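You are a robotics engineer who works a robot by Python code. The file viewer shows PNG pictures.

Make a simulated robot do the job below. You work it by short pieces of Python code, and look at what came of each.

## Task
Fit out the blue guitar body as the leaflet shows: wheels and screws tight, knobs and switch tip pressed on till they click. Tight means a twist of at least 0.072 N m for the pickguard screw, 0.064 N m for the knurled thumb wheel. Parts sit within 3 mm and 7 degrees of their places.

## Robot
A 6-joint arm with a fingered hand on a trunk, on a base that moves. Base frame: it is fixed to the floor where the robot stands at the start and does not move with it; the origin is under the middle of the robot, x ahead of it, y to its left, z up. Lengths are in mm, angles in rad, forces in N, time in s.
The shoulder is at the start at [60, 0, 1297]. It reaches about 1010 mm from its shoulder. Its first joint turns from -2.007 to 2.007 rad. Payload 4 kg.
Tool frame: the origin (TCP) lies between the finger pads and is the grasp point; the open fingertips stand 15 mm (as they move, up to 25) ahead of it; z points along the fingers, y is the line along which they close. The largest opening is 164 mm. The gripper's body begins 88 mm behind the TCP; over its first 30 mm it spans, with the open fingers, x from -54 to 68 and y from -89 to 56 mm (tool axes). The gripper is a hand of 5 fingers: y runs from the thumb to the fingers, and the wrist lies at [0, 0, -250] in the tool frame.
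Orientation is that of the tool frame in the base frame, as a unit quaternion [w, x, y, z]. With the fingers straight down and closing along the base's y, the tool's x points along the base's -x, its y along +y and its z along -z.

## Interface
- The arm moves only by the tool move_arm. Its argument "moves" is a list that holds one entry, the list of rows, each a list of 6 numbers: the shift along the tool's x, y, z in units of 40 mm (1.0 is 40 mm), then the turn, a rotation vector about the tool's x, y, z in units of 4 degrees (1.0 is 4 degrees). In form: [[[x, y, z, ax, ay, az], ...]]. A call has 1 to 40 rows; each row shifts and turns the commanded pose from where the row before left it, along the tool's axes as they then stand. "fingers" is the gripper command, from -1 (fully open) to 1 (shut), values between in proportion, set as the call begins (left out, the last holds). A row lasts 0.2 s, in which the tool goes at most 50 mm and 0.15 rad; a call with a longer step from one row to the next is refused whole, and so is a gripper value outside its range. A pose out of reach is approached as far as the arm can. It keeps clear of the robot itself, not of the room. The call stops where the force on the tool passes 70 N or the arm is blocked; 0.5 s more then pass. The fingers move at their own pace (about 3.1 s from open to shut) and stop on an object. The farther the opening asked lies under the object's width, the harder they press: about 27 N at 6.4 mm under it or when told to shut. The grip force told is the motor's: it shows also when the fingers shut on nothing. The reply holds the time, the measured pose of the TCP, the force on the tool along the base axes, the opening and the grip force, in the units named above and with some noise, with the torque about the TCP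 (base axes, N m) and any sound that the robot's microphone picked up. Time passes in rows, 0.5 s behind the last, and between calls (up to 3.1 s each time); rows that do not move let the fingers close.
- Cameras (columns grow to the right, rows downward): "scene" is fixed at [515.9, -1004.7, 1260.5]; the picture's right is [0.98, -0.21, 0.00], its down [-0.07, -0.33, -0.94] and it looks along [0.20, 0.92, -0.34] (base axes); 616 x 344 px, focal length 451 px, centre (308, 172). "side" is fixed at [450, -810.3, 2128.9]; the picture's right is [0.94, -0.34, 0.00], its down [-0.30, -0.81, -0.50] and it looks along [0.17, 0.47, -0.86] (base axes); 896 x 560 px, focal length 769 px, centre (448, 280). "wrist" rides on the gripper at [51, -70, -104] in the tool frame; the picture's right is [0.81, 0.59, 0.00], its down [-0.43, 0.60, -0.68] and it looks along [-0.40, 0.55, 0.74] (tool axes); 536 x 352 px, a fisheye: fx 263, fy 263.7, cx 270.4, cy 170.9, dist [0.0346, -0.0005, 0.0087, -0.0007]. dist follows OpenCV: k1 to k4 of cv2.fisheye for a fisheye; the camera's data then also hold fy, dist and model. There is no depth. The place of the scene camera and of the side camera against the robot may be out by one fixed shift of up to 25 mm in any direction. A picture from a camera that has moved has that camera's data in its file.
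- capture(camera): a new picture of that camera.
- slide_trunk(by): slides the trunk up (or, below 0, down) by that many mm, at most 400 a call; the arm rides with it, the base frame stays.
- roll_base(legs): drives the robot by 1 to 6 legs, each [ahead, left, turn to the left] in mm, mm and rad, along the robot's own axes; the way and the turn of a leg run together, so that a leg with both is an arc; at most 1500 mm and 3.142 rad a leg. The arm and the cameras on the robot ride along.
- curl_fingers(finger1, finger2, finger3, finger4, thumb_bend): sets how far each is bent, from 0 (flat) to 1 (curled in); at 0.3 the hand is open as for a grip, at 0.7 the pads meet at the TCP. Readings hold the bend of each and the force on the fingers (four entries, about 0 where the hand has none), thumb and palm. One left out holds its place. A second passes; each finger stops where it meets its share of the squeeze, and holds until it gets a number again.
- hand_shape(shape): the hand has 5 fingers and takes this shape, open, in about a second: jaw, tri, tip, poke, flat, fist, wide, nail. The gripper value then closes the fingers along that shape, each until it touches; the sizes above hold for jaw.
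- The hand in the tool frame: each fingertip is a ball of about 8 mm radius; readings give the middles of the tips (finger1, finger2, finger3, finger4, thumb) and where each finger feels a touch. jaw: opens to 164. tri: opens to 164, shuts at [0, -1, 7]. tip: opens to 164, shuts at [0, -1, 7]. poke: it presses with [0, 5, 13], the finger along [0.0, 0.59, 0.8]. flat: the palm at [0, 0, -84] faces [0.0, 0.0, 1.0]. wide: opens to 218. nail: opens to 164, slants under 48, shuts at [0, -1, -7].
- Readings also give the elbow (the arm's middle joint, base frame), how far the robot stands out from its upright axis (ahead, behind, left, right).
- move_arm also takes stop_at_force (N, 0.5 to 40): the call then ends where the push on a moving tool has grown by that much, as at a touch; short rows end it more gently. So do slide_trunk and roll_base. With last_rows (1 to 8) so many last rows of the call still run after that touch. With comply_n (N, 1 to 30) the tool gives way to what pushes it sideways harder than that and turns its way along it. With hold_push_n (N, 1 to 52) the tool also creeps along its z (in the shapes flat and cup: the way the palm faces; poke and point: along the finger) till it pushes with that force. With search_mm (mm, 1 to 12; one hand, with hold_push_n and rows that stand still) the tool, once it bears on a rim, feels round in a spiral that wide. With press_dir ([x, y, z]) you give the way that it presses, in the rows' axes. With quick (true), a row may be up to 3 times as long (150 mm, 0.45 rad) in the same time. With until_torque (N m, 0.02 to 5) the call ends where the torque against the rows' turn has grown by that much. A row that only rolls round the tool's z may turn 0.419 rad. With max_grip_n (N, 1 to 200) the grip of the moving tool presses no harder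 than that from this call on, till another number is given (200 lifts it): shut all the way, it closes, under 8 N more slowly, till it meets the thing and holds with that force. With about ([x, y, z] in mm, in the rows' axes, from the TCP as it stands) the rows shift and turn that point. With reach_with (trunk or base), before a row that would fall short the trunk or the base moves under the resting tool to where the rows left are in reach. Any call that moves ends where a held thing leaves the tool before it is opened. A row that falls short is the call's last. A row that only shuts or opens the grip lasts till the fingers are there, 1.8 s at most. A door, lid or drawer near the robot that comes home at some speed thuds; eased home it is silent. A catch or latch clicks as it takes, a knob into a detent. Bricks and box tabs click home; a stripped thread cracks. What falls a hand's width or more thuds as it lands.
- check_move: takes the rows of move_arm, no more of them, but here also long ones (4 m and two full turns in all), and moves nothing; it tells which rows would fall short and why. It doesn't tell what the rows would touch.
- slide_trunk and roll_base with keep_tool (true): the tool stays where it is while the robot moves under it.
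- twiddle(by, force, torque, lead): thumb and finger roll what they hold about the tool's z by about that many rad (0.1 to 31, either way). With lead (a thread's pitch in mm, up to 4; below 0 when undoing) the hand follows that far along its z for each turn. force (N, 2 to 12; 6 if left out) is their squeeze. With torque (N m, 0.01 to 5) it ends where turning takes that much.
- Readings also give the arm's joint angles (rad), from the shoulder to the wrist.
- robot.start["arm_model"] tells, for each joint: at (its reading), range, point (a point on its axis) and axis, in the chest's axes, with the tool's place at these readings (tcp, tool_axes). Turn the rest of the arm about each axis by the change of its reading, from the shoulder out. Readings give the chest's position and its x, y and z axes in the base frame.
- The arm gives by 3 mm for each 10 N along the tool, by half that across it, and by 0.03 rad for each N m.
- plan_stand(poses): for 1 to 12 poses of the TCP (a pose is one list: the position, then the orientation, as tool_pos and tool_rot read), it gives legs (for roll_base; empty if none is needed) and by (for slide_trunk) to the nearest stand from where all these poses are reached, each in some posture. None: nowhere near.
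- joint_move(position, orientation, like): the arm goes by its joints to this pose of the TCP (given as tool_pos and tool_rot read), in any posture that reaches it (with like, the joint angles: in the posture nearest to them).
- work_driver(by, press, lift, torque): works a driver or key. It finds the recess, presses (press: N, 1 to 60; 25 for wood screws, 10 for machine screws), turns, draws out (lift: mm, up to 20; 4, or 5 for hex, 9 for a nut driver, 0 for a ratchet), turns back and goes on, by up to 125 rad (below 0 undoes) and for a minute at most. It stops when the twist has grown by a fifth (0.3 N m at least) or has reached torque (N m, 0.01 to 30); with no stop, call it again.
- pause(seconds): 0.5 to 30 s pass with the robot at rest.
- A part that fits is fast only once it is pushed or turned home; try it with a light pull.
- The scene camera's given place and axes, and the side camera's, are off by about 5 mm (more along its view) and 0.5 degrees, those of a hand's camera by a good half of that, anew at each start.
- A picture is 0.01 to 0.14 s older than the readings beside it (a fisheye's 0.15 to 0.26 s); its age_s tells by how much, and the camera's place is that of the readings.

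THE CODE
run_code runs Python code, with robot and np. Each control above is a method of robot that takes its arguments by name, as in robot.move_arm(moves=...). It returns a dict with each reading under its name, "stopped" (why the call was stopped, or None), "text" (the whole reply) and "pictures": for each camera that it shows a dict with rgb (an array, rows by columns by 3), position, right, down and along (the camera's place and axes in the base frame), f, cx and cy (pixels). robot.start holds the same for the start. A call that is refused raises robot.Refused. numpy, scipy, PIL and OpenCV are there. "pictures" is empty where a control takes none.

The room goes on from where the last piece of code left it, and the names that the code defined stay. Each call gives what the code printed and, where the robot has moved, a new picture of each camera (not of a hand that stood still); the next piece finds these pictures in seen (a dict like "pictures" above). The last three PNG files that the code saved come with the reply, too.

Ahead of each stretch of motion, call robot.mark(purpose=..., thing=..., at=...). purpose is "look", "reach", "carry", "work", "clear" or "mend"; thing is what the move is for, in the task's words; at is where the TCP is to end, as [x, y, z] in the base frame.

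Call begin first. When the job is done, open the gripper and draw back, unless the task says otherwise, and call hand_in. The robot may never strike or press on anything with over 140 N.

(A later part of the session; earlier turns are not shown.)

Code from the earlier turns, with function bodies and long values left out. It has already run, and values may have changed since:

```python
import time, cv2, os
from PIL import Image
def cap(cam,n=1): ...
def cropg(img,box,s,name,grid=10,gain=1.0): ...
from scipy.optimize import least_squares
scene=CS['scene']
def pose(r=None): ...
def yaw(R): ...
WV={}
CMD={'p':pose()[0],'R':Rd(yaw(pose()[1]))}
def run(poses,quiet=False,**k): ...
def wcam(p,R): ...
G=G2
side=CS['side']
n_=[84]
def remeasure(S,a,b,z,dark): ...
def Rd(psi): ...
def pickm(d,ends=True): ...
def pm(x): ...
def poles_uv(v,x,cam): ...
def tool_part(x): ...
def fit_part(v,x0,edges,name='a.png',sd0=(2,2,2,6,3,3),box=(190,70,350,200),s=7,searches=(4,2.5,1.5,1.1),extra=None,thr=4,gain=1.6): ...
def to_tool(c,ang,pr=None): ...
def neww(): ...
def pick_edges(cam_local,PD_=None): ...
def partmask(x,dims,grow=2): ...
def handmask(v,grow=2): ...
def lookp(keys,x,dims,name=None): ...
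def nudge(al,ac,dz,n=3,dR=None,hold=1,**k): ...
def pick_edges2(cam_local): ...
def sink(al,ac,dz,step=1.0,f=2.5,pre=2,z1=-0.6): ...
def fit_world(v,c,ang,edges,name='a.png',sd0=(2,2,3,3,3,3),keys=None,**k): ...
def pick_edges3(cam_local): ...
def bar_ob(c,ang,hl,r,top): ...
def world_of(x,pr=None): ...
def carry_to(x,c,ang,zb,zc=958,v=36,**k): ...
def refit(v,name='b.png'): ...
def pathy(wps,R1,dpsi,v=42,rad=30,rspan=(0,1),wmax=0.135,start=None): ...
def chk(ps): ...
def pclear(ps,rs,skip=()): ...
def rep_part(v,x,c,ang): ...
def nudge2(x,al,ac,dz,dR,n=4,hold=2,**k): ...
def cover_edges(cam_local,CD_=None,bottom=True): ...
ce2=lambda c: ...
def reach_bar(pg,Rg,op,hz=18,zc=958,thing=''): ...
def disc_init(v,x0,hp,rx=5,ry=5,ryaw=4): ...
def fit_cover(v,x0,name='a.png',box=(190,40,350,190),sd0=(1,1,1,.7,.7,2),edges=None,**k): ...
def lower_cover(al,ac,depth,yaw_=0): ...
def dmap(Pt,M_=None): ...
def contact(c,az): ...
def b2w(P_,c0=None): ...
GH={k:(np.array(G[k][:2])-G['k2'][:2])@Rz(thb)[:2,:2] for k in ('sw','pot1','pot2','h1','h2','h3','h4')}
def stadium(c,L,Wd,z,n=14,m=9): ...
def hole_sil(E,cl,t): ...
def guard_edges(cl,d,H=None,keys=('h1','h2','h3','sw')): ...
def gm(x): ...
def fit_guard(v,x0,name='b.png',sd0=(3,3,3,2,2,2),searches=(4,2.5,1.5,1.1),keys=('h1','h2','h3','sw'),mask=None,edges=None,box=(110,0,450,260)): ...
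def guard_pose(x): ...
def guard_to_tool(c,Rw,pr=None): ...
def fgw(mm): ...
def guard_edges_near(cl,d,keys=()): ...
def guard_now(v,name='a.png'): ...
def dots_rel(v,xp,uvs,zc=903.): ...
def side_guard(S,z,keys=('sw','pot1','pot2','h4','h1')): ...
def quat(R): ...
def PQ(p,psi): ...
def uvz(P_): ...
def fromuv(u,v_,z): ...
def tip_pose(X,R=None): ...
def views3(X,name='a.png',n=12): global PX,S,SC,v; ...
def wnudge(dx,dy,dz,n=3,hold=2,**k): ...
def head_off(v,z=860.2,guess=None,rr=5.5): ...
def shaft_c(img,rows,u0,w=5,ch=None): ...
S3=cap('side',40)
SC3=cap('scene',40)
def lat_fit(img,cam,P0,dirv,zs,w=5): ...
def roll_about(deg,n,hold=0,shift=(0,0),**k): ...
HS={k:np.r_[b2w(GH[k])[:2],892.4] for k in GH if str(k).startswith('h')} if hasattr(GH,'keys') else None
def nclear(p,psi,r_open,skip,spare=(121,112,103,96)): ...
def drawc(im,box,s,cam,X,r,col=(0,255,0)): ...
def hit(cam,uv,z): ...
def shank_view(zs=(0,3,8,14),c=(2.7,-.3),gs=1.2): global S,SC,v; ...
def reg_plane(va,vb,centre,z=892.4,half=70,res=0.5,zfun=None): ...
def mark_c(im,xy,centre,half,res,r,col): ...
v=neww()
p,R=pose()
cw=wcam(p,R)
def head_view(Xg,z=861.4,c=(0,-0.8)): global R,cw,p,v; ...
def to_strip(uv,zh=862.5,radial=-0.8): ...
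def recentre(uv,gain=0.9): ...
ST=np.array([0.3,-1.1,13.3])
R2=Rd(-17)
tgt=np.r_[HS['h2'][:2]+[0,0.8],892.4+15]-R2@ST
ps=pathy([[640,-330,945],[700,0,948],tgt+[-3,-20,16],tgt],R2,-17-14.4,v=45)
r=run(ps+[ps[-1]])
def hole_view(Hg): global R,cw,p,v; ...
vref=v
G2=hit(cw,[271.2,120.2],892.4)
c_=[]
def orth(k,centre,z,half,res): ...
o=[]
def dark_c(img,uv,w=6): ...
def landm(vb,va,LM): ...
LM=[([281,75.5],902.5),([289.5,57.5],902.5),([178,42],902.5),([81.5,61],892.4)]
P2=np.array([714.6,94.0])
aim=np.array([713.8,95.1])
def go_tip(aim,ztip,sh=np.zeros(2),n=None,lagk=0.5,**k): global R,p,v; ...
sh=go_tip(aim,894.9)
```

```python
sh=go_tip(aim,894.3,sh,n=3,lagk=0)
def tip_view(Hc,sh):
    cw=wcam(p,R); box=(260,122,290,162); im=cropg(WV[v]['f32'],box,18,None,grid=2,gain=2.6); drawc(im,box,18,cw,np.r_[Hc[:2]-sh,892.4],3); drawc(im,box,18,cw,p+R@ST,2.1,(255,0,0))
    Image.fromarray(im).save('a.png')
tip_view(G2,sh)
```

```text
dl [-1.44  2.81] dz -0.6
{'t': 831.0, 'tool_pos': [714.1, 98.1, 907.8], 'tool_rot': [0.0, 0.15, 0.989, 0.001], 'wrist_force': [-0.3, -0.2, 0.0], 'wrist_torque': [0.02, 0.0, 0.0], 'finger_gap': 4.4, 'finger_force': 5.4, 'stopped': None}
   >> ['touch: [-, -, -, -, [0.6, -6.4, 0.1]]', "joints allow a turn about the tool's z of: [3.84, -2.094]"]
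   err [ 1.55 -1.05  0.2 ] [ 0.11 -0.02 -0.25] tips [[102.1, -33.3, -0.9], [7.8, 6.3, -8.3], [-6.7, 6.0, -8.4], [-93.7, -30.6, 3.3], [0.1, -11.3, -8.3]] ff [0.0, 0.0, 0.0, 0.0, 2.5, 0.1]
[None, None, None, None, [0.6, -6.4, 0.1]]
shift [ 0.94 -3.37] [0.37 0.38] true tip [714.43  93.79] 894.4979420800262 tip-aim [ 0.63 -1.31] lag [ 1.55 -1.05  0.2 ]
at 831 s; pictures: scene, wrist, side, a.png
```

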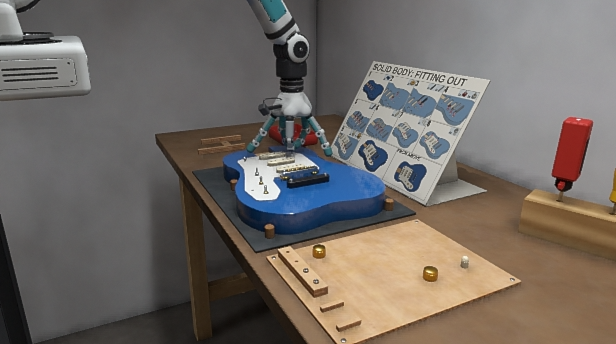

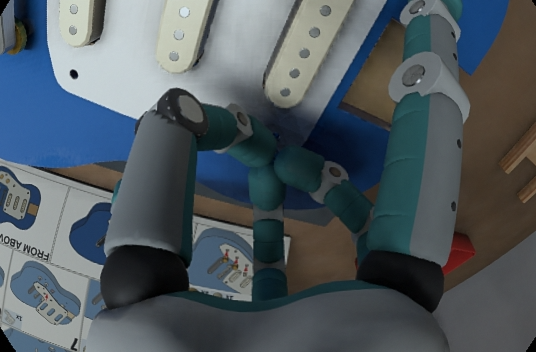

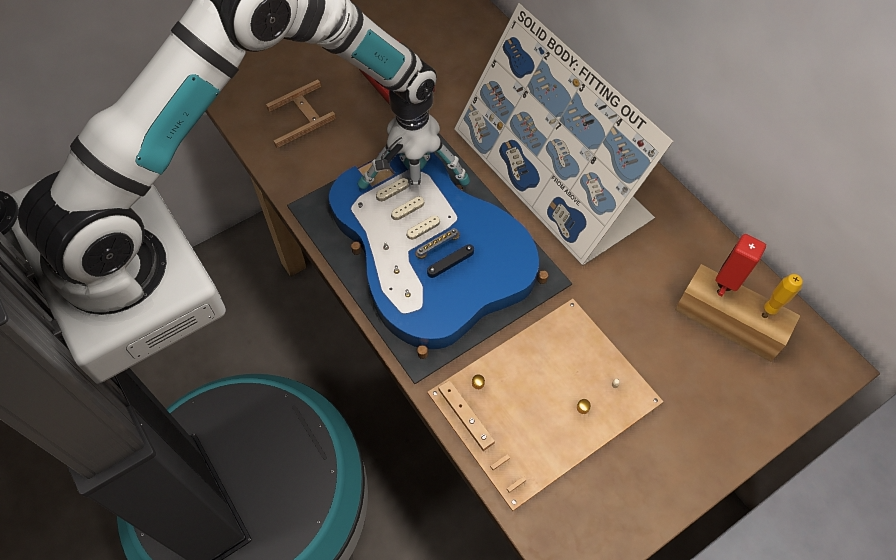

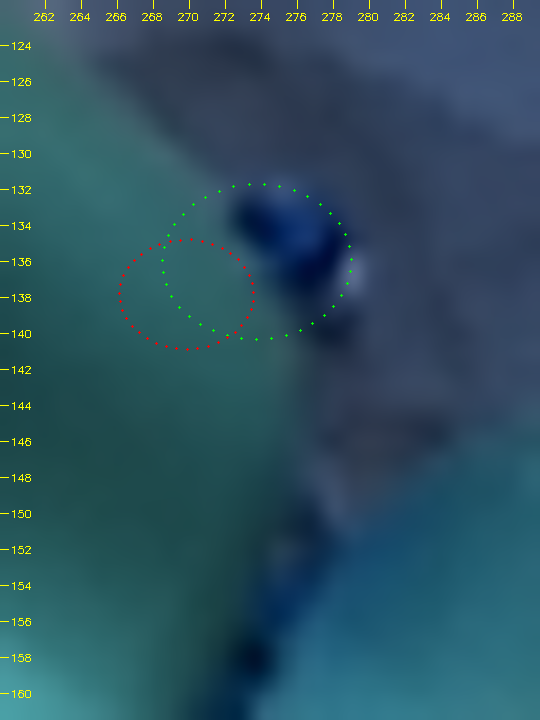

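```python
aim=np.array([713.6,95.3])
c0=CMD['p'].copy(); dl=np.array([-0.8,1.4])
ps=[(c0+np.r_[dl*min(1,(i+1)/2),-z],R2) for i,z in enumerate((0.2,0.5,1.1,1.8,2.5,3.2))]
def after(r,aim):
    global p,R,v,sh
    print(r.get('touch')); p,R=pose(); v=neww(); sh,sd=landm(v,vref,LM); T_=p+R@ST
    print('shift',sh,sd,'true tip',T_[:2]+sh,'%.1f'%T_[2],'tip-aim',T_[:2]+sh-aim,'lag',p-CMD['p'])
r=run(ps,stop_at_force=1.8); after(r,aim); tip_view(G2,sh)
```

```text
{'t': 832.7, 'tool_pos': [714.4, 100.7, 904.2], 'tool_rot': [0.0, 0.15, 0.989, 0.001], 'wrist_force': [0.5, 0.1, 1.4], 'wrist_torque': [-0.02, 0.02, 0.01], 'finger_gap': 4.4, 'finger_force': 5.0, 'stopped': None}
   >> ['touch: [-, [2.1, 3.3, -0.9], [-1.1, 3.1, -1.3], -, [1.0, -6.7, -1.2]]', "joints allow a turn about the tool's z of: [3.84, -2.094]"]
   err [ 2.65  0.15 -0.2 ] [ 0.11 -0.02 -0.25] tips [[102.1, -33.3, -0.9], [6.5, 7.2, -7.9], [-5.9, 5.5, -7.9], [-93.7, -30.6, 3.3], [0.1, -11.3, -8.3]] ff [0.0, 3.3, 3.4, 0.1, 2.7, 0.0]
[None, [2.1, 3.3, -0.9], [-1.1, 3.1, -1.3], None, [1.0, -6.7, -1.2]]
shift [-1.89 -3.24] [0.37 0.1 ] true tip [711.9   96.53] 890.9 tip-aim [-1.7   1.23] lag [ 2.65  0.15 -0.2 ]
at 833 s; pictures: scene, wrist, side, a.png
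```

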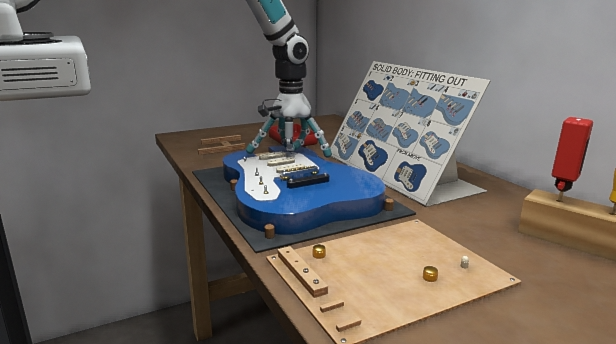

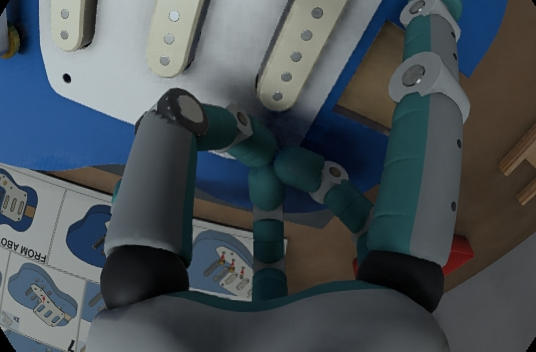

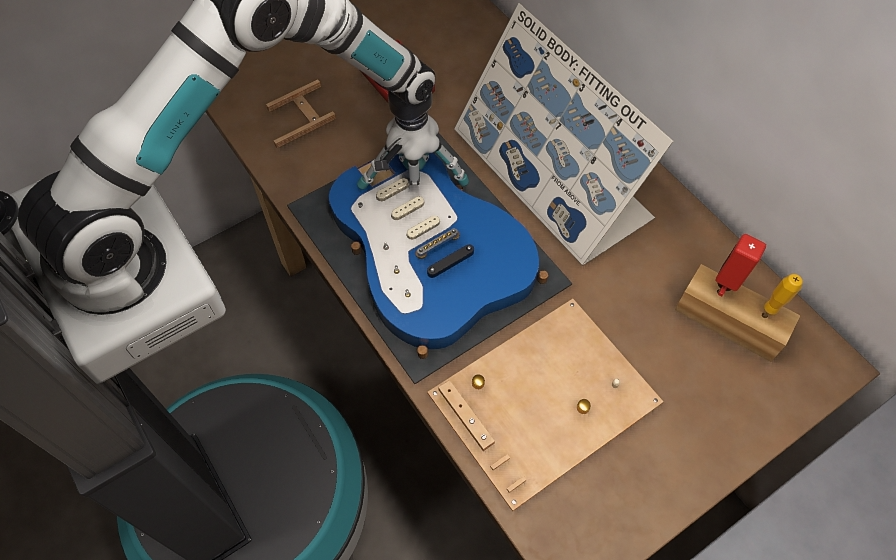

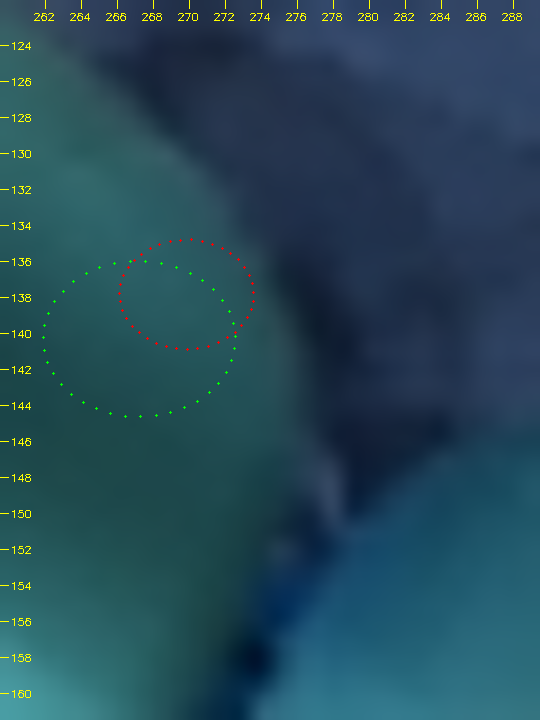

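```python
c0=CMD['p'].copy(); dl=np.array([1.7,-1.7])
ps=[(c0+np.r_[dl*f,0],R2) for f in (.35,.7,1,1,1,1)]
r=run(ps); after(r,P2); tip_view(G2,sh)
```

```text
{'t': 834.1, 'tool_pos': [714.0, 98.0, 905.0], 'tool_rot': [0.0, 0.15, 0.989, 0.001], 'wrist_force': [0.7, 0.1, 1.8], 'wrist_torque': [0.02, 0.0, 0.0], 'finger_gap': 3.8, 'finger_force': 5.1, 'stopped': None}
   >> ['mean force: [0.16, 0.52, 1.27]', 'touch: [-, [4.2, 1.6, -1.7], [-1.9, 1.4, -1.6], -, [2.0, -6.5, -2.0]]', "joints allow a turn about the tool's z of: [3.84, -2.094]"]
   err [ 0.55 -0.85  0.6 ] [ 0.11 -0.02 -0.25] tips [[102.1, -33.3, -0.9], [6.5, 7.2, -7.9], [-5.9, 5.5, -7.9], [-93.7, -30.6, 3.3], [0.1, -11.3, -8.3]] ff [0.0, 3.0, 1.9, 0.1, 3.3, 0.0]
[None, [4.2, 1.6, -1.7], [-1.9, 1.4, -1.6], None, [2.0, -6.5, -2.0]]
shift [-0.06 -2.43] [0.41 0.67] true tip [713.34  94.63] 891.7 tip-aim [-1.26  0.63] lag [ 0.55 -0.85  0.6 ]
at 834 s; pictures: scene, wrist, side, a.png
```

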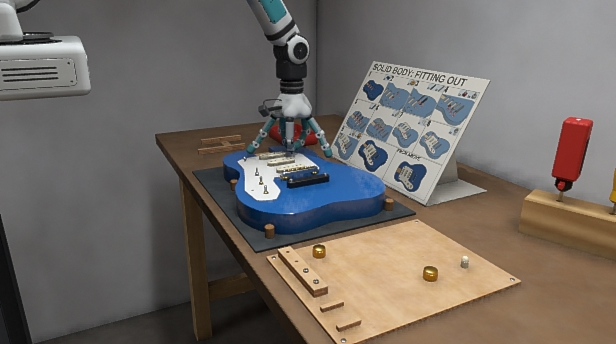

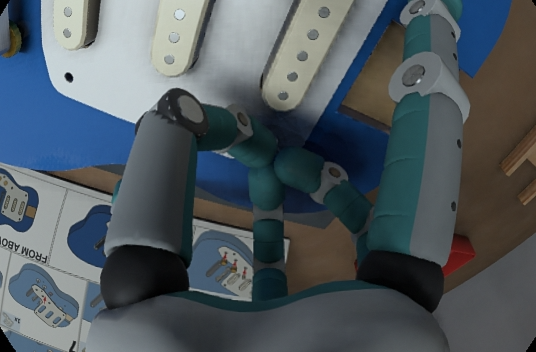

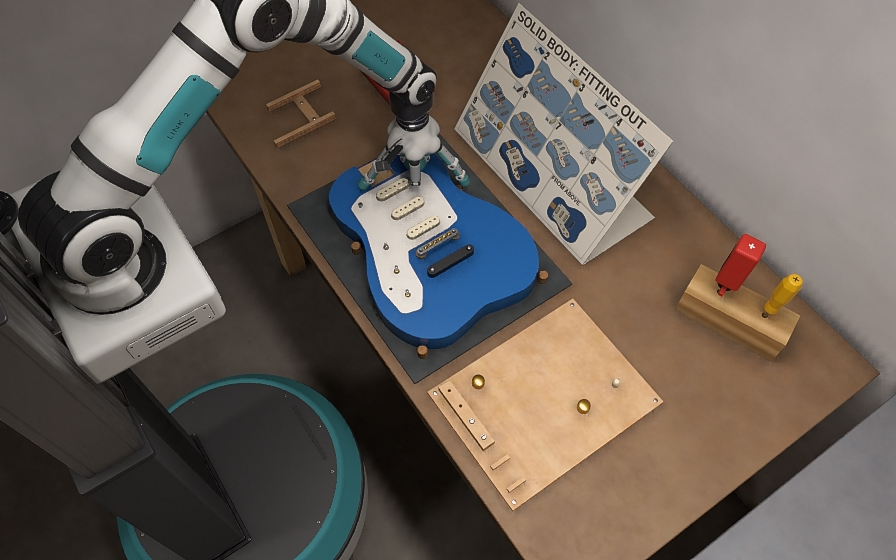

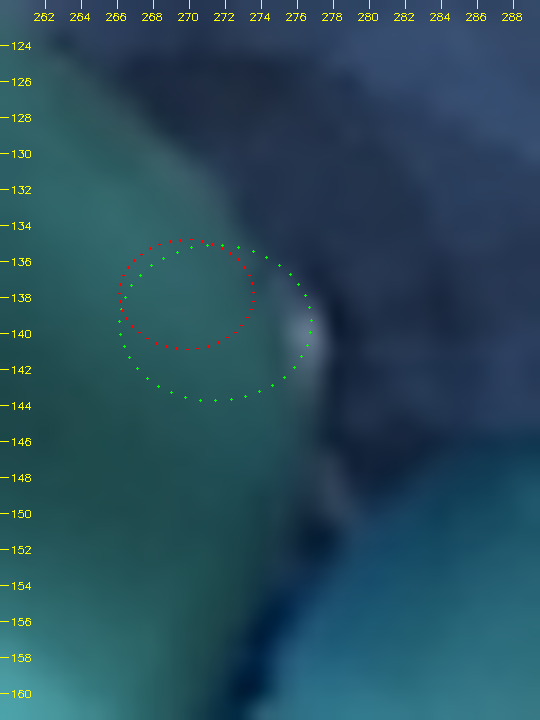

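```python
SCa=cap('scene',60); Sa=cap('side',60)
uv=scene.proj(HS['h2']); us=side.proj(HS['h2']); print(uv,us)
x0,y0=int(uv[0])-7,int(uv[1])-10; x1,y1=int(us[0])-7,int(us[1])-10
o=[cropg(SC3['f32'],(x0,y0,x0+14,y0+16),20,None,grid=2),cropg(SCa['f32'],(x0,y0,x0+14,y0+16),20,None,grid=2,gain=1.7),cropg(S3['f32'],(x1,y1,x1+14,y1+16),20,None,grid=2),cropg(Sa['f32'],(x1,y1,x1+14,y1+16),20,None,grid=2,gain=1.7)]
Image.fromarray(np.hstack(o)).save('a.png')
def landm3(vb,va,LM,s0=np.zeros(3)):
    cA=wcam(*WV[va]['pose']); pB,RB=WV[vb]['pose']; cB=wcam(pB+s0,RB); Xs=[];bs=[]
    for ua,z in LM:
        a=dark_c(WV[va]['f32'],np.round(ua),7); a=dark_c(WV[va]['f32'],np.round(a),7); X=hit(cA,a,z); b=cB.proj(X)
        if not (9<b[0]<526 and 9<b[1]<340): continue
        for it in range(3): b=dark_c(WV[vb]['f32'],np.round(b),7)
        Xs.append(X); bs.append(b)
    Xs=np.array(Xs); bs=np.array(bs)
    f=least_squares(lambda s:(wcam(pB+s,RB).proj(Xs)-bs).ravel(),s0,loss='soft_l1',f_scale=.3)
    return f.x,f.fun.reshape(-1,2)
LM3=[([281,75.5],902.5),([289.5,57.5],902.5),([298,38.5],902.5),([308,19.5],902.5),([178,42],902.5),([182.5,22],902.5),([83,18],902.5),([81.5,61],892.4)]
for k in range(int(vref[1:])+1,n_[0]+1):
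    s_,res=landm3('w%d'%k,vref,LM3,np.array([-.5,-3,0])); pk=WV['w%d'%k]['pose']; print(k,s_,'true tip',pk[0]+s_+pk[1]@ST,'res',np.round(res,1).tolist())
```

```text
[292.47 153.3 ] [416.02 174.85]
195 [-1.7  -3.52  0.68] true tip [714.89  92.34 895.17] res [[-0.1, -0.4], [-0.1, -0.0], [0.2, 0.3], [0.0, -0.4], [-0.6, 0.7], [0.2, -0.6], [-0.0, 0.5], [0.2, 0.1]]
196 [ 1.23 -3.23 -0.73] true tip [714.72  93.93 893.77] res [[0.1, -0.4], [-0.1, 0.0], [0.1, 0.4], [0.3, -0.1], [-0.7, 0.9], [-0.4, -1.3], [0.2, 0.4], [0.4, -0.1]]
197 [-1.95 -3.3   0.09] true tip [711.84  96.46 890.99] res [[0.4, -1.3], [0.0, 0.1], [-0.1, 0.0], [0.1, -0.3], [-0.4, 1.2], [-0.2, -1.6], [0.2, 1.0], [0.3, 0.1]]
198 [ 0.39 -2.34 -1.31] true tip [713.79  94.72 890.39] res [[-0.0, -0.3], [-0.1, 0.1], [0.1, 0.1], [0.4, -0.4], [-0.3, 0.9], [-1.1, -1.9], [0.2, 0.9], [0.6, 0.0]]
at 834 s; pictures: a.png
```

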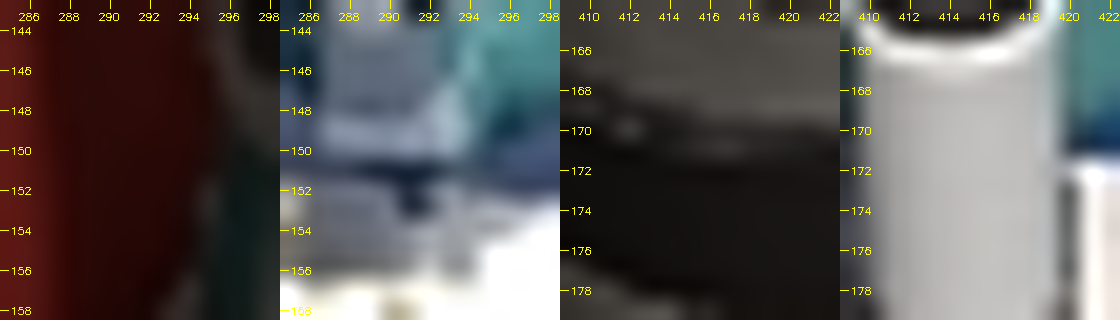

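```python
def after(r,aim):
    global p,R,v,sh,SH3,SCa
    print(r.get('touch'),r.get('mean force')); p,R=pose(); v=neww(); SH3,res=landm3(v,vref,LM3,SH3); sh=SH3[:2]; T_=p+R@ST+SH3
    print('shift',SH3,'true tip',T_,'tip-aim',T_[:2]-aim,'lag',p-CMD['p'],'last res',res[-1])
def scene_tip(k,gain=1.7):
    q=cap('scene',40); uv=scene.proj(HS[k]); x0,y0=int(uv[0])-7,int(uv[1])-10; print('pilot in scene',uv+[-.45,0])
    cropg(q['f32'],(x0,y0,x0+14,y0+16),28,'b.png',grid=2,gain=gain)
SH3=np.array([.4,-2.3,-1.3]); LM3=[l for i,l in enumerate(LM3) if i not in (4,5,6)]
c0=CMD['p'].copy(); dl=np.array([1.3,-1.3])
ps=[(c0+np.r_[dl*f,0],R2) for f in (.35,.7,1,1,1,1)]
r=run(ps); after(r,P2); tip_view(G2,sh); scene_tip('h2')
```

```text
{'t': 835.4, 'tool_pos': [715.1, 98.5, 903.8], 'tool_rot': [0.0, 0.15, 0.989, 0.001], 'wrist_force': [-0.1, -0.7, -0.2], 'wrist_torque': [-0.04, 0.02, 0.0], 'finger_gap': 3.4, 'finger_force': 4.9, 'stopped': None}
   >> ['mean force: [0.31, 0.06, 0.33]', 'touch: [-, [2.0, 3.7, -2.3], [-0.5, 2.9, -2.0], -, [1.2, -5.9, -0.1]]', "joints allow a turn about the tool's z of: [3.84, -2.094]"]
   err [ 0.35  0.95 -0.6 ] [ 0.11 -0.02 -0.25] tips [[102.1, -33.3, -0.9], [5.5, 6.2, -7.8], [-5.4, 6.2, -8.0], [-93.7, -30.6, 3.3], [0.1, -11.3, -8.3]] ff [0.0, 3.8, 4.2, 0.0, 3.6, 0.0]
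[None, [2.0, 3.7, -2.3], [-0.5, 2.9, -2.0], None, [1.2, -5.9, -0.1]] [0.31, 0.06, 0.33]
shift [ 0.48 -3.34 -0.63] true tip [714.97  94.23 889.87] tip-aim [0.37 0.23] lag [ 0.35  0.95 -0.6 ] last res [0.06 0.15]
pilot in scene [292.02 153.3 ]
at 835 s; pictures: scene, wrist, side, a.png, b.png
```

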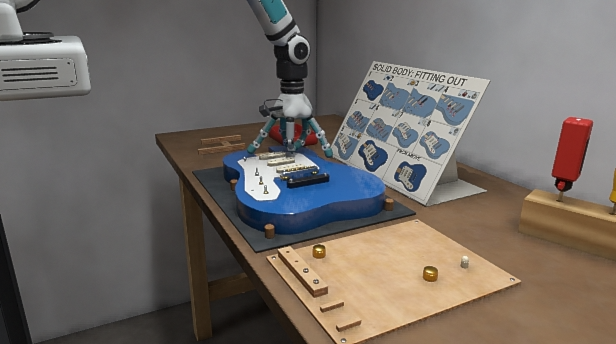

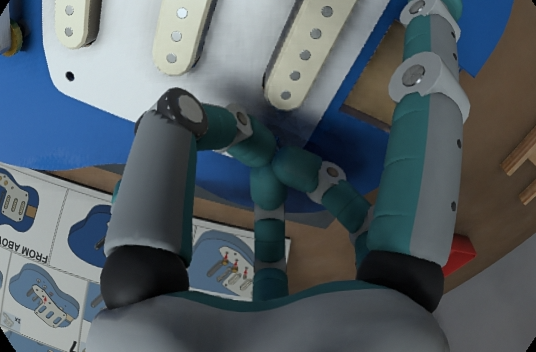

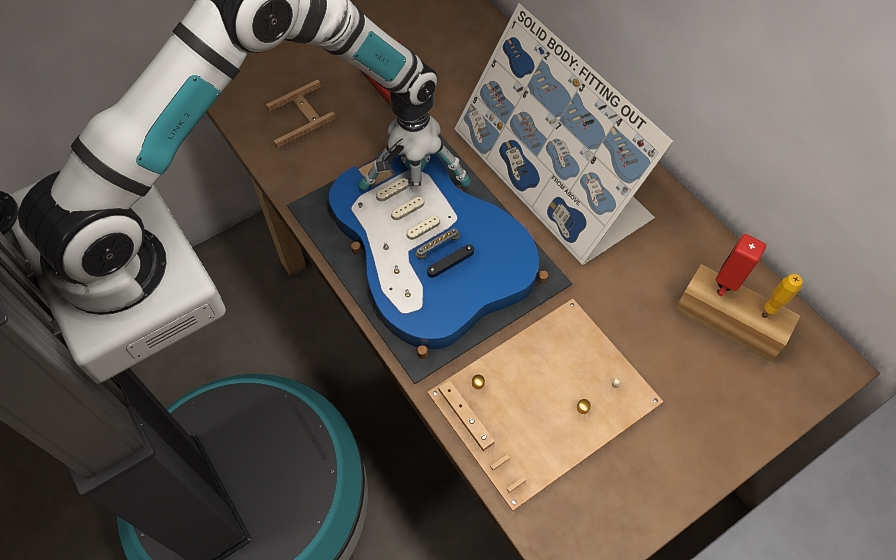

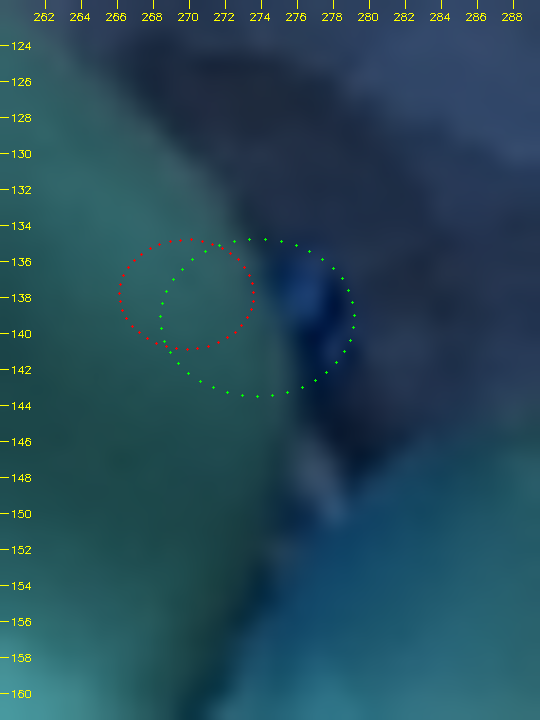

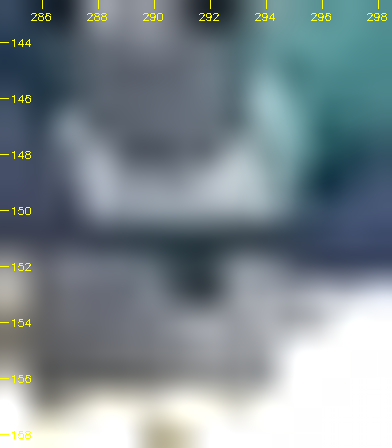

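```python
c0=CMD['p'].copy()
ps=[(c0+np.r_[0,0,-z],R2) for z in (0.7,1.4,2.1,2.8,3.5,4.2,4.9,5.6)]
r=run(ps,stop_at_force=2.5); after(r,P2); tip_view(G2,sh); scene_tip('h2')
```

```text
{'t': 836.9, 'tool_pos': [715.7, 97.1, 903.5], 'tool_rot': [0.0, 0.15, 0.989, 0.001], 'wrist_force': [0.3, 0.5, 1.7], 'wrist_torque': [-0.02, -0.01, 0.0], 'finger_gap': 2.6, 'finger_force': 4.8, 'stopped': "stopped in row 5: the force on the tool changed by as much as was asked; the commanded pose now lies on the row's line, as far along as the tool got"}
   >> ['touch: [-, [2.1, 2.5, -1.4], [0.3, 3.9, -0.8], -, [0.9, -5.0, -1.7]]', "joints allow a turn about the tool's z of: [3.84, -2.094]", "stopped in row 5: the force on the tool changed by as much as was asked; the commanded pose now lies on the row's line, as far along as the tool got"]
   err [0. 0. 0.] [ 0.11 -0.02 -0.25] tips [[102.1, -33.3, -0.9], [5.8, 6.0, -8.4], [-5.2, 5.0, -7.4], [-93.7, -30.6, 3.3], [0.1, -10.2, -8.4]] ff [0.0, 3.0, 3.2, 0.0, 3.5, 0.0]
[None, [2.1, 2.5, -1.4], [0.3, 3.9, -0.8], None, [0.9, -5.0, -1.7]] None
shift [ 0.8  -2.72 -1.06] true tip [715.89  93.45 889.14] tip-aim [ 1.29 -0.55] lag [0. 0. 0.] last res [0.11 0.47]
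pilot in scene [292.02 153.3 ]
at 837 s; pictures: scene, wrist, side, a.png, b.png
```

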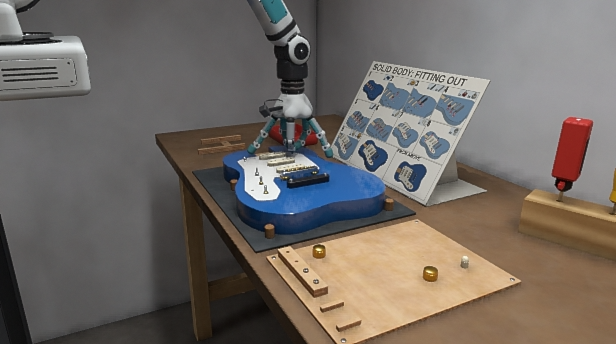

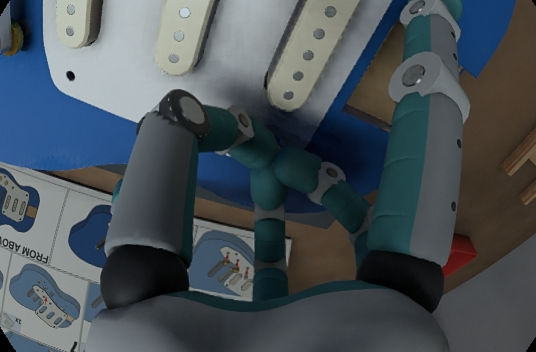

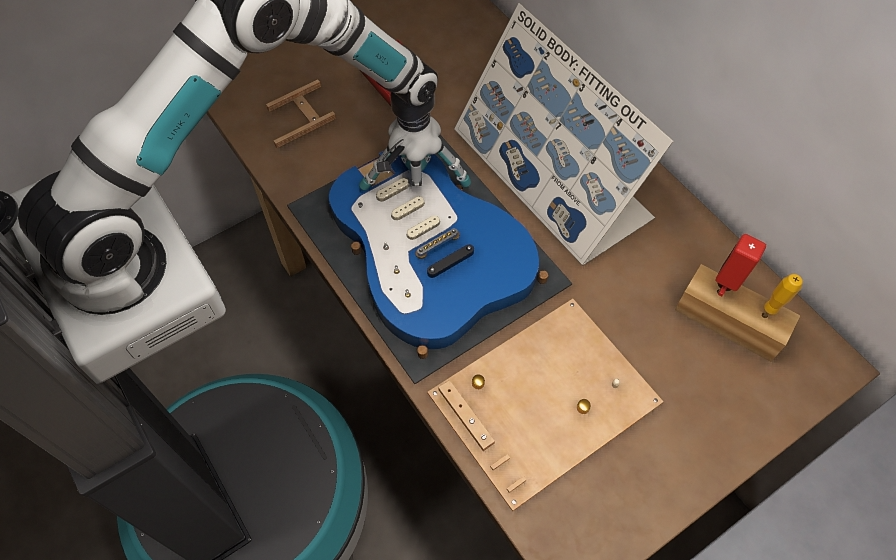

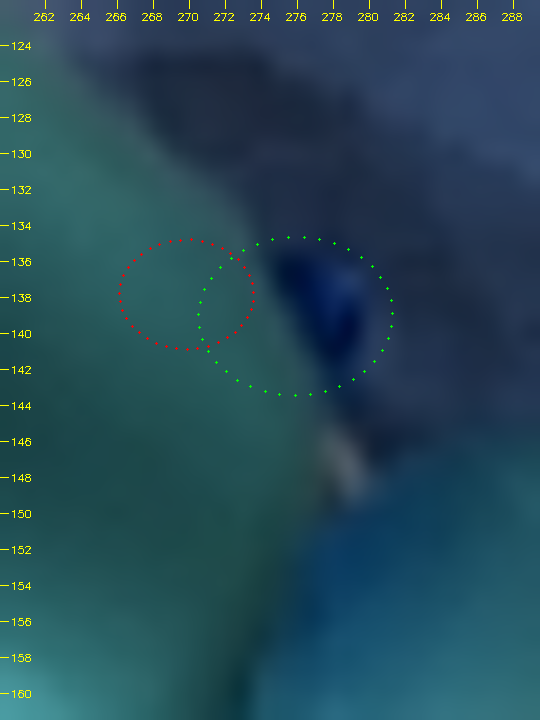

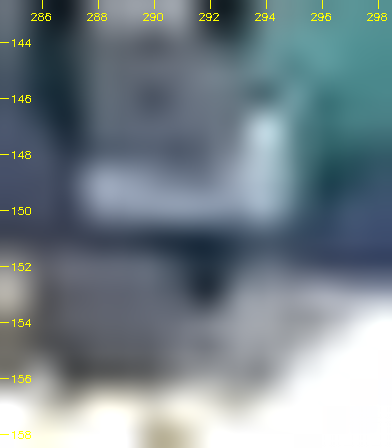

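```python
def spacing(k,uvs,z=902.5):
    c=wcam(*WV[k]['pose']); X=[]
    for u in uvs:
        a=np.array(u,float)
        for it in range(3): a=dark_c(WV[k]['f32'],np.round(a),7)
        X.append(hit(c,a,z))
    X=np.array(X); return np.linalg.norm(np.diff(X,axis=0),axis=1), c.c[2]-z, X
for k in WV:
    if 178<=int(k[1:]): print(k,WV[k]['pose'][0],end='; ')
print()
print(spacing(vref,[[281,75.5],[289.5,57.5],[298,38.5],[308,19.5]])[:2])
print(spacing(v,[[286,95],[296,75],[306,55],[318,33],[330,12]])[:2])
h1v=[k for k in WV if np.linalg.norm(WV[k]['pose'][0]-[588.5,61.6,899.5])<.3][-1]
print(h1v,spacing(h1v,[[165,59],[143,62],[121,65],[102,68],[84,70],[67,72]])[:2])
c=wcam(*WV[vref]['pose']); print('h2-h3',np.linalg.norm(hit(c,dark_c(WV[vref]['f32'],[81,61],7),892.4)-G2),np.linalg.norm(GH['h2']-GH['h3']),c.c[2]-892.4)
```

```text
w178 [ 626.3 -345.1  871.9]; w179 [ 624.9 -343.5  861.5]; w180 [ 626.6 -342.7  859.3]; w181 [ 625.  -341.2  893. ]; w182 [ 625.  -341.2  893. ]; w183 [ 616.4 -290.9  931.2]; w184 [587.4  61.  921.2]; w185 [590.7  58.3 907.4]; w186 [590.7  58.3 907.4]; w187 [589.7  61.5 904.1]; w188 [588.5  61.6 899.5]; w189 [588.2  60.  932.3]; w190 [ 632.7 -375.   868.3]; w191 [ 630.9 -371.6  861.3]; w192 [ 633.8 -372.8  861. ]; w193 [ 632.2 -376.1  907. ]; w194 [717.2  98.1 919. ]; w195 [717.2  96.8 907.8]; w196 [714.1  98.1 907.8]; w197 [714.4 100.7 904.2]; w198 [714.  98. 905.]; w199 [715.1  98.5 903.8]; w200 [715.7  97.1 903.5]; 
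(array([10.3 , 10.25, 10.6 ]), np.float64(124.5128463932565))
(array([10.43, 10.37, 10.4 , 10.3 ]), np.float64(109.0128463932565))
w188 (array([10.33, 10.39, 10.29, 10.4 , 10.39]), np.float64(105.13707319053447))
h2-h3 121.83044233809024 123.09081812656575 134.61284639325652
at 837 s; pictures: none, as the robot has not moved
```

```python
CMD['R']=R2; c0=CMD['p'].copy(); dl=np.array([-1.1,1.2])
ps=[(c0+np.r_[dl*f,0],R2) for f in (.25,.5,.75,1,1,1,1,1)]
r=run(ps,hold_push_n=2); after(r,P2); tip_view(G2,sh); scene_tip('h2')
```

```text
{'t': 838.6, 'tool_pos': [713.8, 98.7, 902.6], 'tool_rot': [0.0, 0.15, 0.989, 0.001], 'wrist_force': [0.5, 1.5, 1.8], 'wrist_torque': [-0.02, -0.01, 0.03], 'finger_gap': 1.6, 'finger_force': 4.0, 'stopped': None}
   >> ['mean force: [0.22, 0.37, 1.62]', 'touch: [-, -, -, -, [2.4, -2.8, -3.2]]', "joints allow a turn about the tool's z of: [3.84, -2.094]"]
   err [0. 0. 0.] [ 0.11 -0.02 -0.25] tips [[104.8, -34.0, -3.3], [5.3, 5.4, -8.5], [-5.2, 5.0, -7.4], [-99.4, -33.0, -0.9], [-0.4, -8.7, -9.6]] ff [0.0, 0.0, 0.0, 0.1, 1.6, 0.0]
[None, None, None, None, [2.4, -2.8, -3.2]] [0.22, 0.37, 1.62]
shift [ 1.   -2.64 -1.14] true tip [714.19  95.13 888.15] tip-aim [-0.41  1.13] lag [0. 0. 0.] last res [0.18 0.63]
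pilot in scene [292.02 153.3 ]
at 839 s; pictures: scene, wrist, side, a.png, b.png
```

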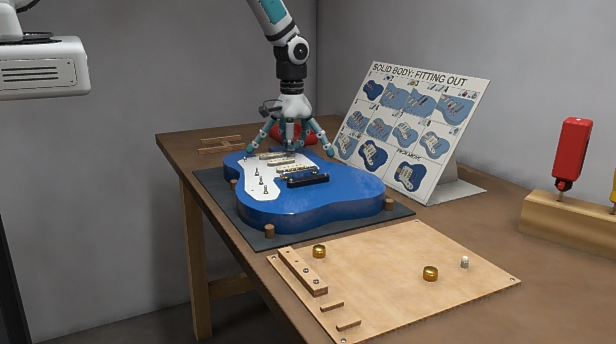

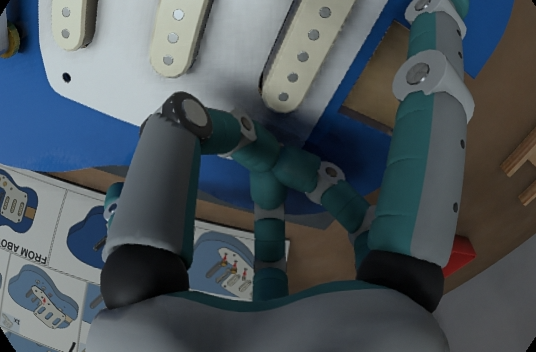

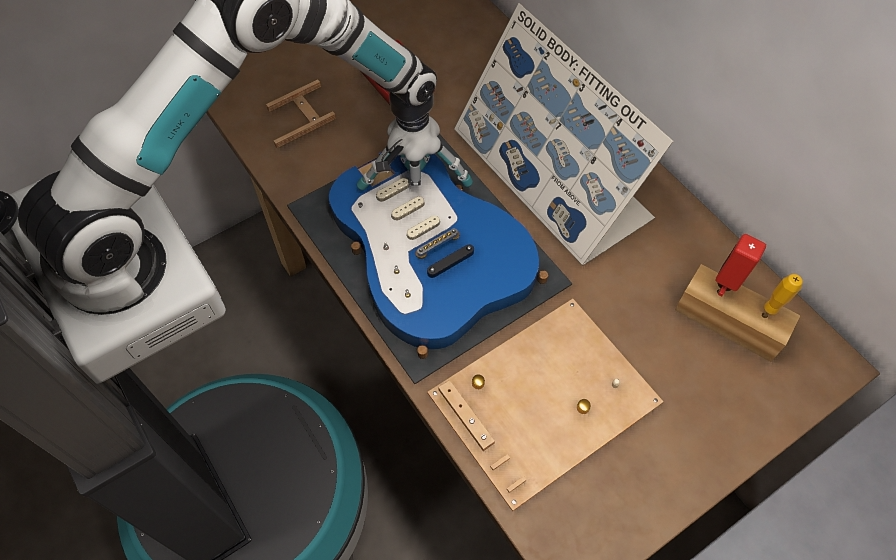

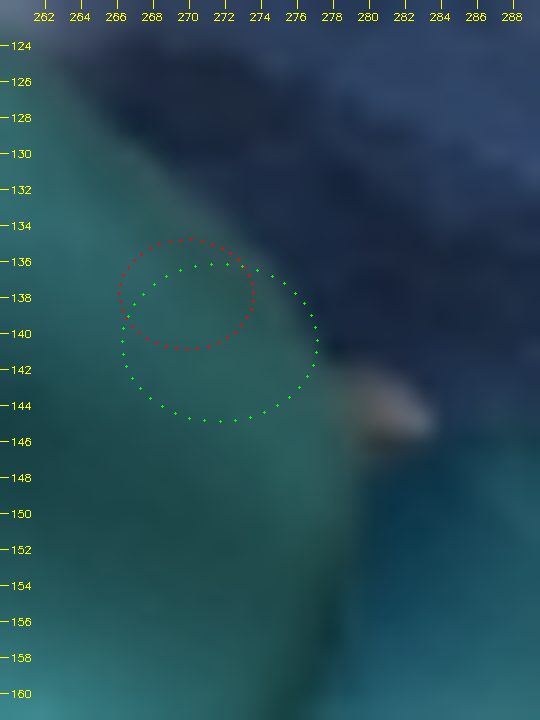

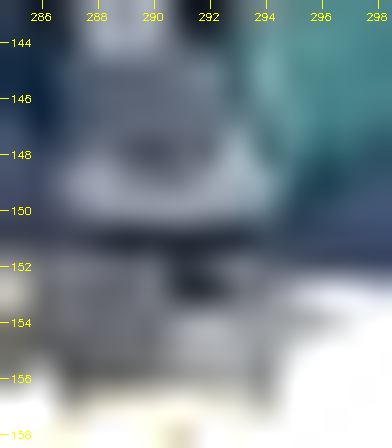

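```python
robot.mark(purpose='mend',thing='pickguard screw 2',at=list(map(float,p+[3,-2.7,-2])))
CMD['R']=R2; c0=CMD['p'].copy(); dl=np.array([2.0,-1.8])
ps=[(c0+np.r_[dl*f,0],R2) for f in (.2,.4,.6,.8,1,1,1)]
r=run(ps,hold_push_n=2); after(r,P2); tip_view(G2+[.4,-.55,0],sh); scene_tip('h2')
```

```text
{'t': 840.5, 'tool_pos': [717.0, 96.5, 902.1], 'tool_rot': [0.0, 0.15, 0.989, 0.001], 'wrist_force': [-0.1, 0.5, 1.6], 'wrist_torque': [0.02, 0.03, 0.01], 'finger_gap': 0.4, 'finger_force': 4.8, 'stopped': None}
   >> ['mean force: [0.39, -0.09, 1.73]', 'touch: [-, -, -, -, [3.8, -2.1, -3.1]]', "joints allow a turn about the tool's z of: [3.84, -2.094]"]
   err [0. 0. 0.] [ 0.11 -0.02 -0.25] tips [[102.9, -32.6, -1.5], [5.8, 4.6, -8.2], [-5.0, 3.9, -8.0], [-95.9, -31.5, 1.7], [-0.4, -8.7, -9.6]] ff [0.0, 0.0, 0.0, 0.0, 3.1, 0.0]
[None, None, None, None, [3.8, -2.1, -3.1]] [0.39, -0.09, 1.73]
shift [ 0.14 -2.92  0.08] true tip [716.53  92.65 888.88] tip-aim [ 1.93 -1.35] lag [0. 0. 0.] last res [ 0.03 -0.27]
pilot in scene [292.02 153.3 ]
at 841 s; pictures: scene, wrist, side, a.png, b.png
```

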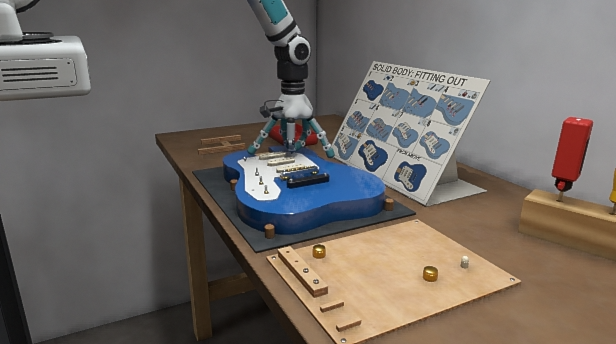

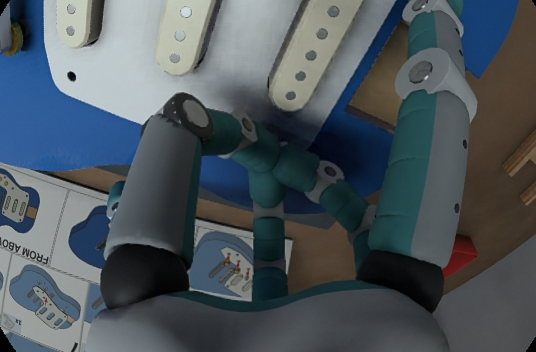

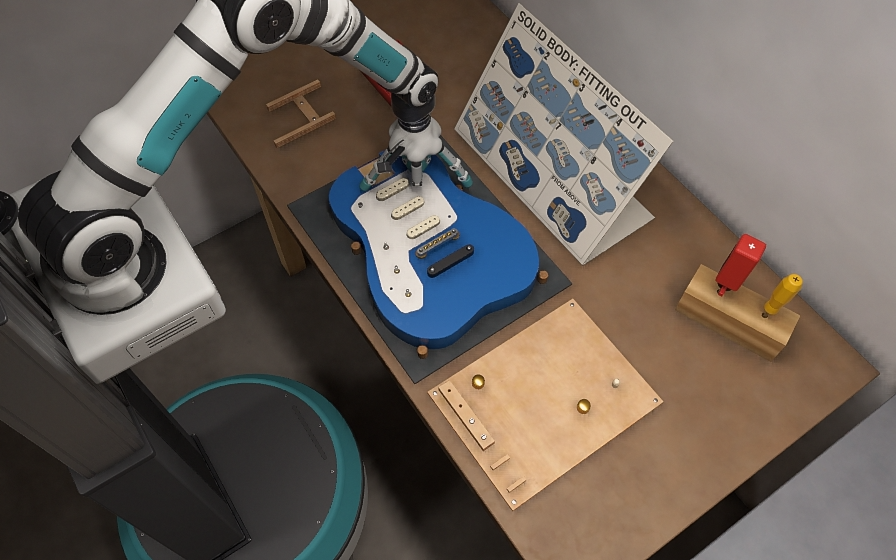

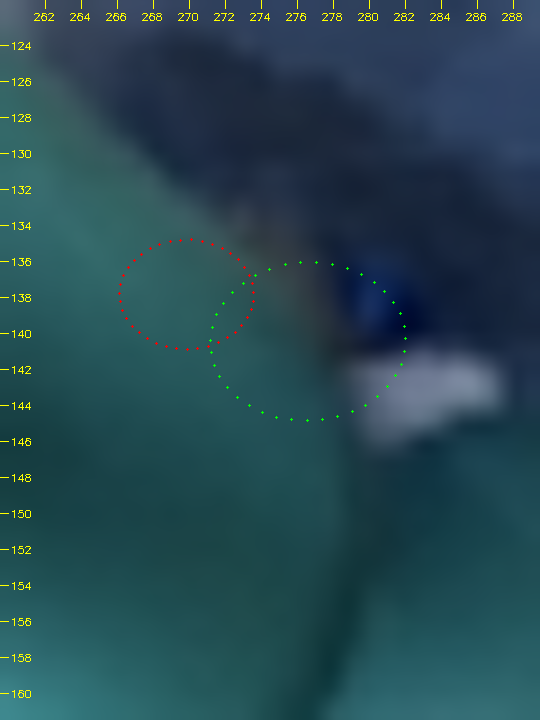

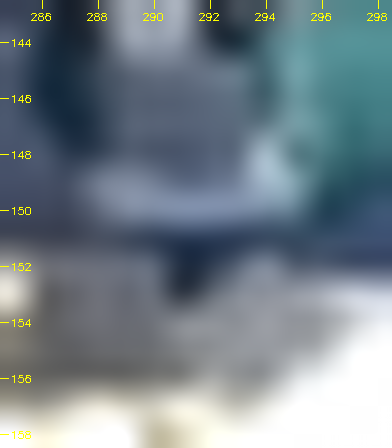

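```python
q=cap('wrist',50); cw=wcam(p+SH3,R)
im=cropg(q['f32'],(264,124,296,156),26,None,grid=2,gain=1.0).astype(float)
im=np.clip((im-8)*4.2,0,255).astype(np.uint8); Image.fromarray(im).save('a.png')
def intool(uv,z):
    c=wcam(np.zeros(3),np.eye(3)); d=c.ray(np.array(uv,float)); return c.c+d*(z-c.c[2])/d[2]
for z in (9,10,11): print('tip',z,intool([274,134],z))
for z in (1,3,5): print('head',z,intool([280,146.5],z))
for nm,X in (('guard hole',G2),('pilot',np.r_[P2,890.1])): print(nm,R.T@(X-p-SH3))
```

```text
tip 9 [ 5.42 -4.31  9.  ]
tip 10 [ 5.03 -3.74 10.  ]
tip 11 [ 4.64 -3.18 11.  ]
head 1 [ 6.48 -0.6   1.  ]
head 3 [5.66 0.68 3.  ]
head 5 [4.84 1.97 5.  ]
guard hole [4.3  0.89 9.79]
pilot [ 2.55 -0.38 12.08]
at 841 s; pictures: a.png
```

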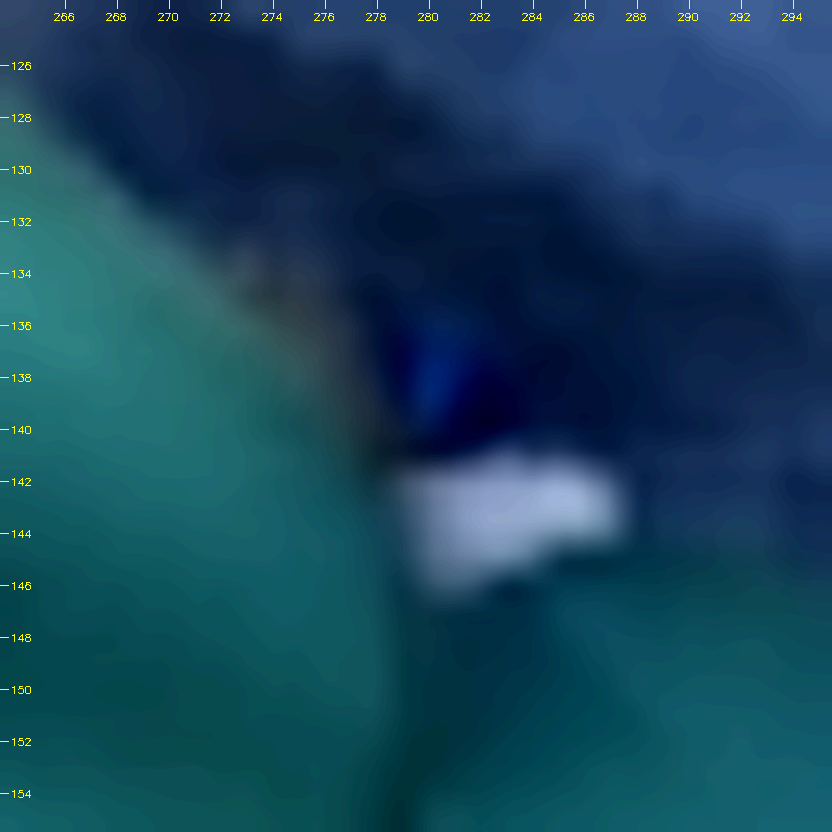

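```python
def res_view(gain=4.0):
    global q
    q=cap('wrist',40); im=cropg(q['f32'],(262,118,298,160),20,None,grid=2,gain=1.0).astype(float)
    im=np.clip((im-8)*gain,0,255).astype(np.uint8); cw=wcam(p+SH3,R); drawc(im,(262,118),20,cw,G2,3); Image.fromarray(im).save('a.png')
    print('guard hole in tool',R.T@(G2-p-SH3))
CMD['R']=R2; c0=CMD['p'].copy(); dl=(R2@np.array([0.3,-3.5,0]))[:2]
ps=[(c0+np.r_[dl*f,0],R2) for f in list(np.linspace(1/7,1,7))+[1,1]]
r=run(ps,hold_push_n=1.8); after(r,P2); res_view(); scene_tip('h2')
```

```text
{'t': 843.0, 'tool_pos': [717.1, 93.0, 902.8], 'tool_rot': [0.0, 0.15, 0.989, 0.001], 'wrist_force': [1.0, 0.2, 1.6], 'wrist_torque': [0.02, 0.01, 0.0], 'finger_gap': 0.0, 'finger_force': 3.8, 'stopped': 'stopped in row 9: the held thing left the tool; the commanded pose is now the measured one'}
   >> ['mean force: [0.76, -0.57, 1.94]', "joints allow a turn about the tool's z of: [3.84, -2.094]", 'stopped in row 9: the held thing left the tool; the commanded pose is now the measured one']
   err [0. 0. 0.] [ 0.11 -0.02 -0.25] tips [[101.7, -33.1, -2.1], [5.1, 2.9, -7.9], [-4.1, 2.7, -7.0], [-101.0, -32.9, -0.4], [-0.4, -6.7, -7.9]] ff [0.0, 0.0, 0.1, 0.0, 0.1, 0.0]
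None [0.76, -0.57, 1.94]
shift [-0.54 -3.26  0.72] true tip [715.96  88.8  890.21] tip-aim [ 1.36 -5.2 ] lag [0. 0. 0.] last res [-0.11 -1.91]
guard hole in tool [ 4.89  4.73 11.13]
pilot in scene [292.02 153.3 ]
at 843 s; pictures: scene, wrist, side, a.png, b.png
```

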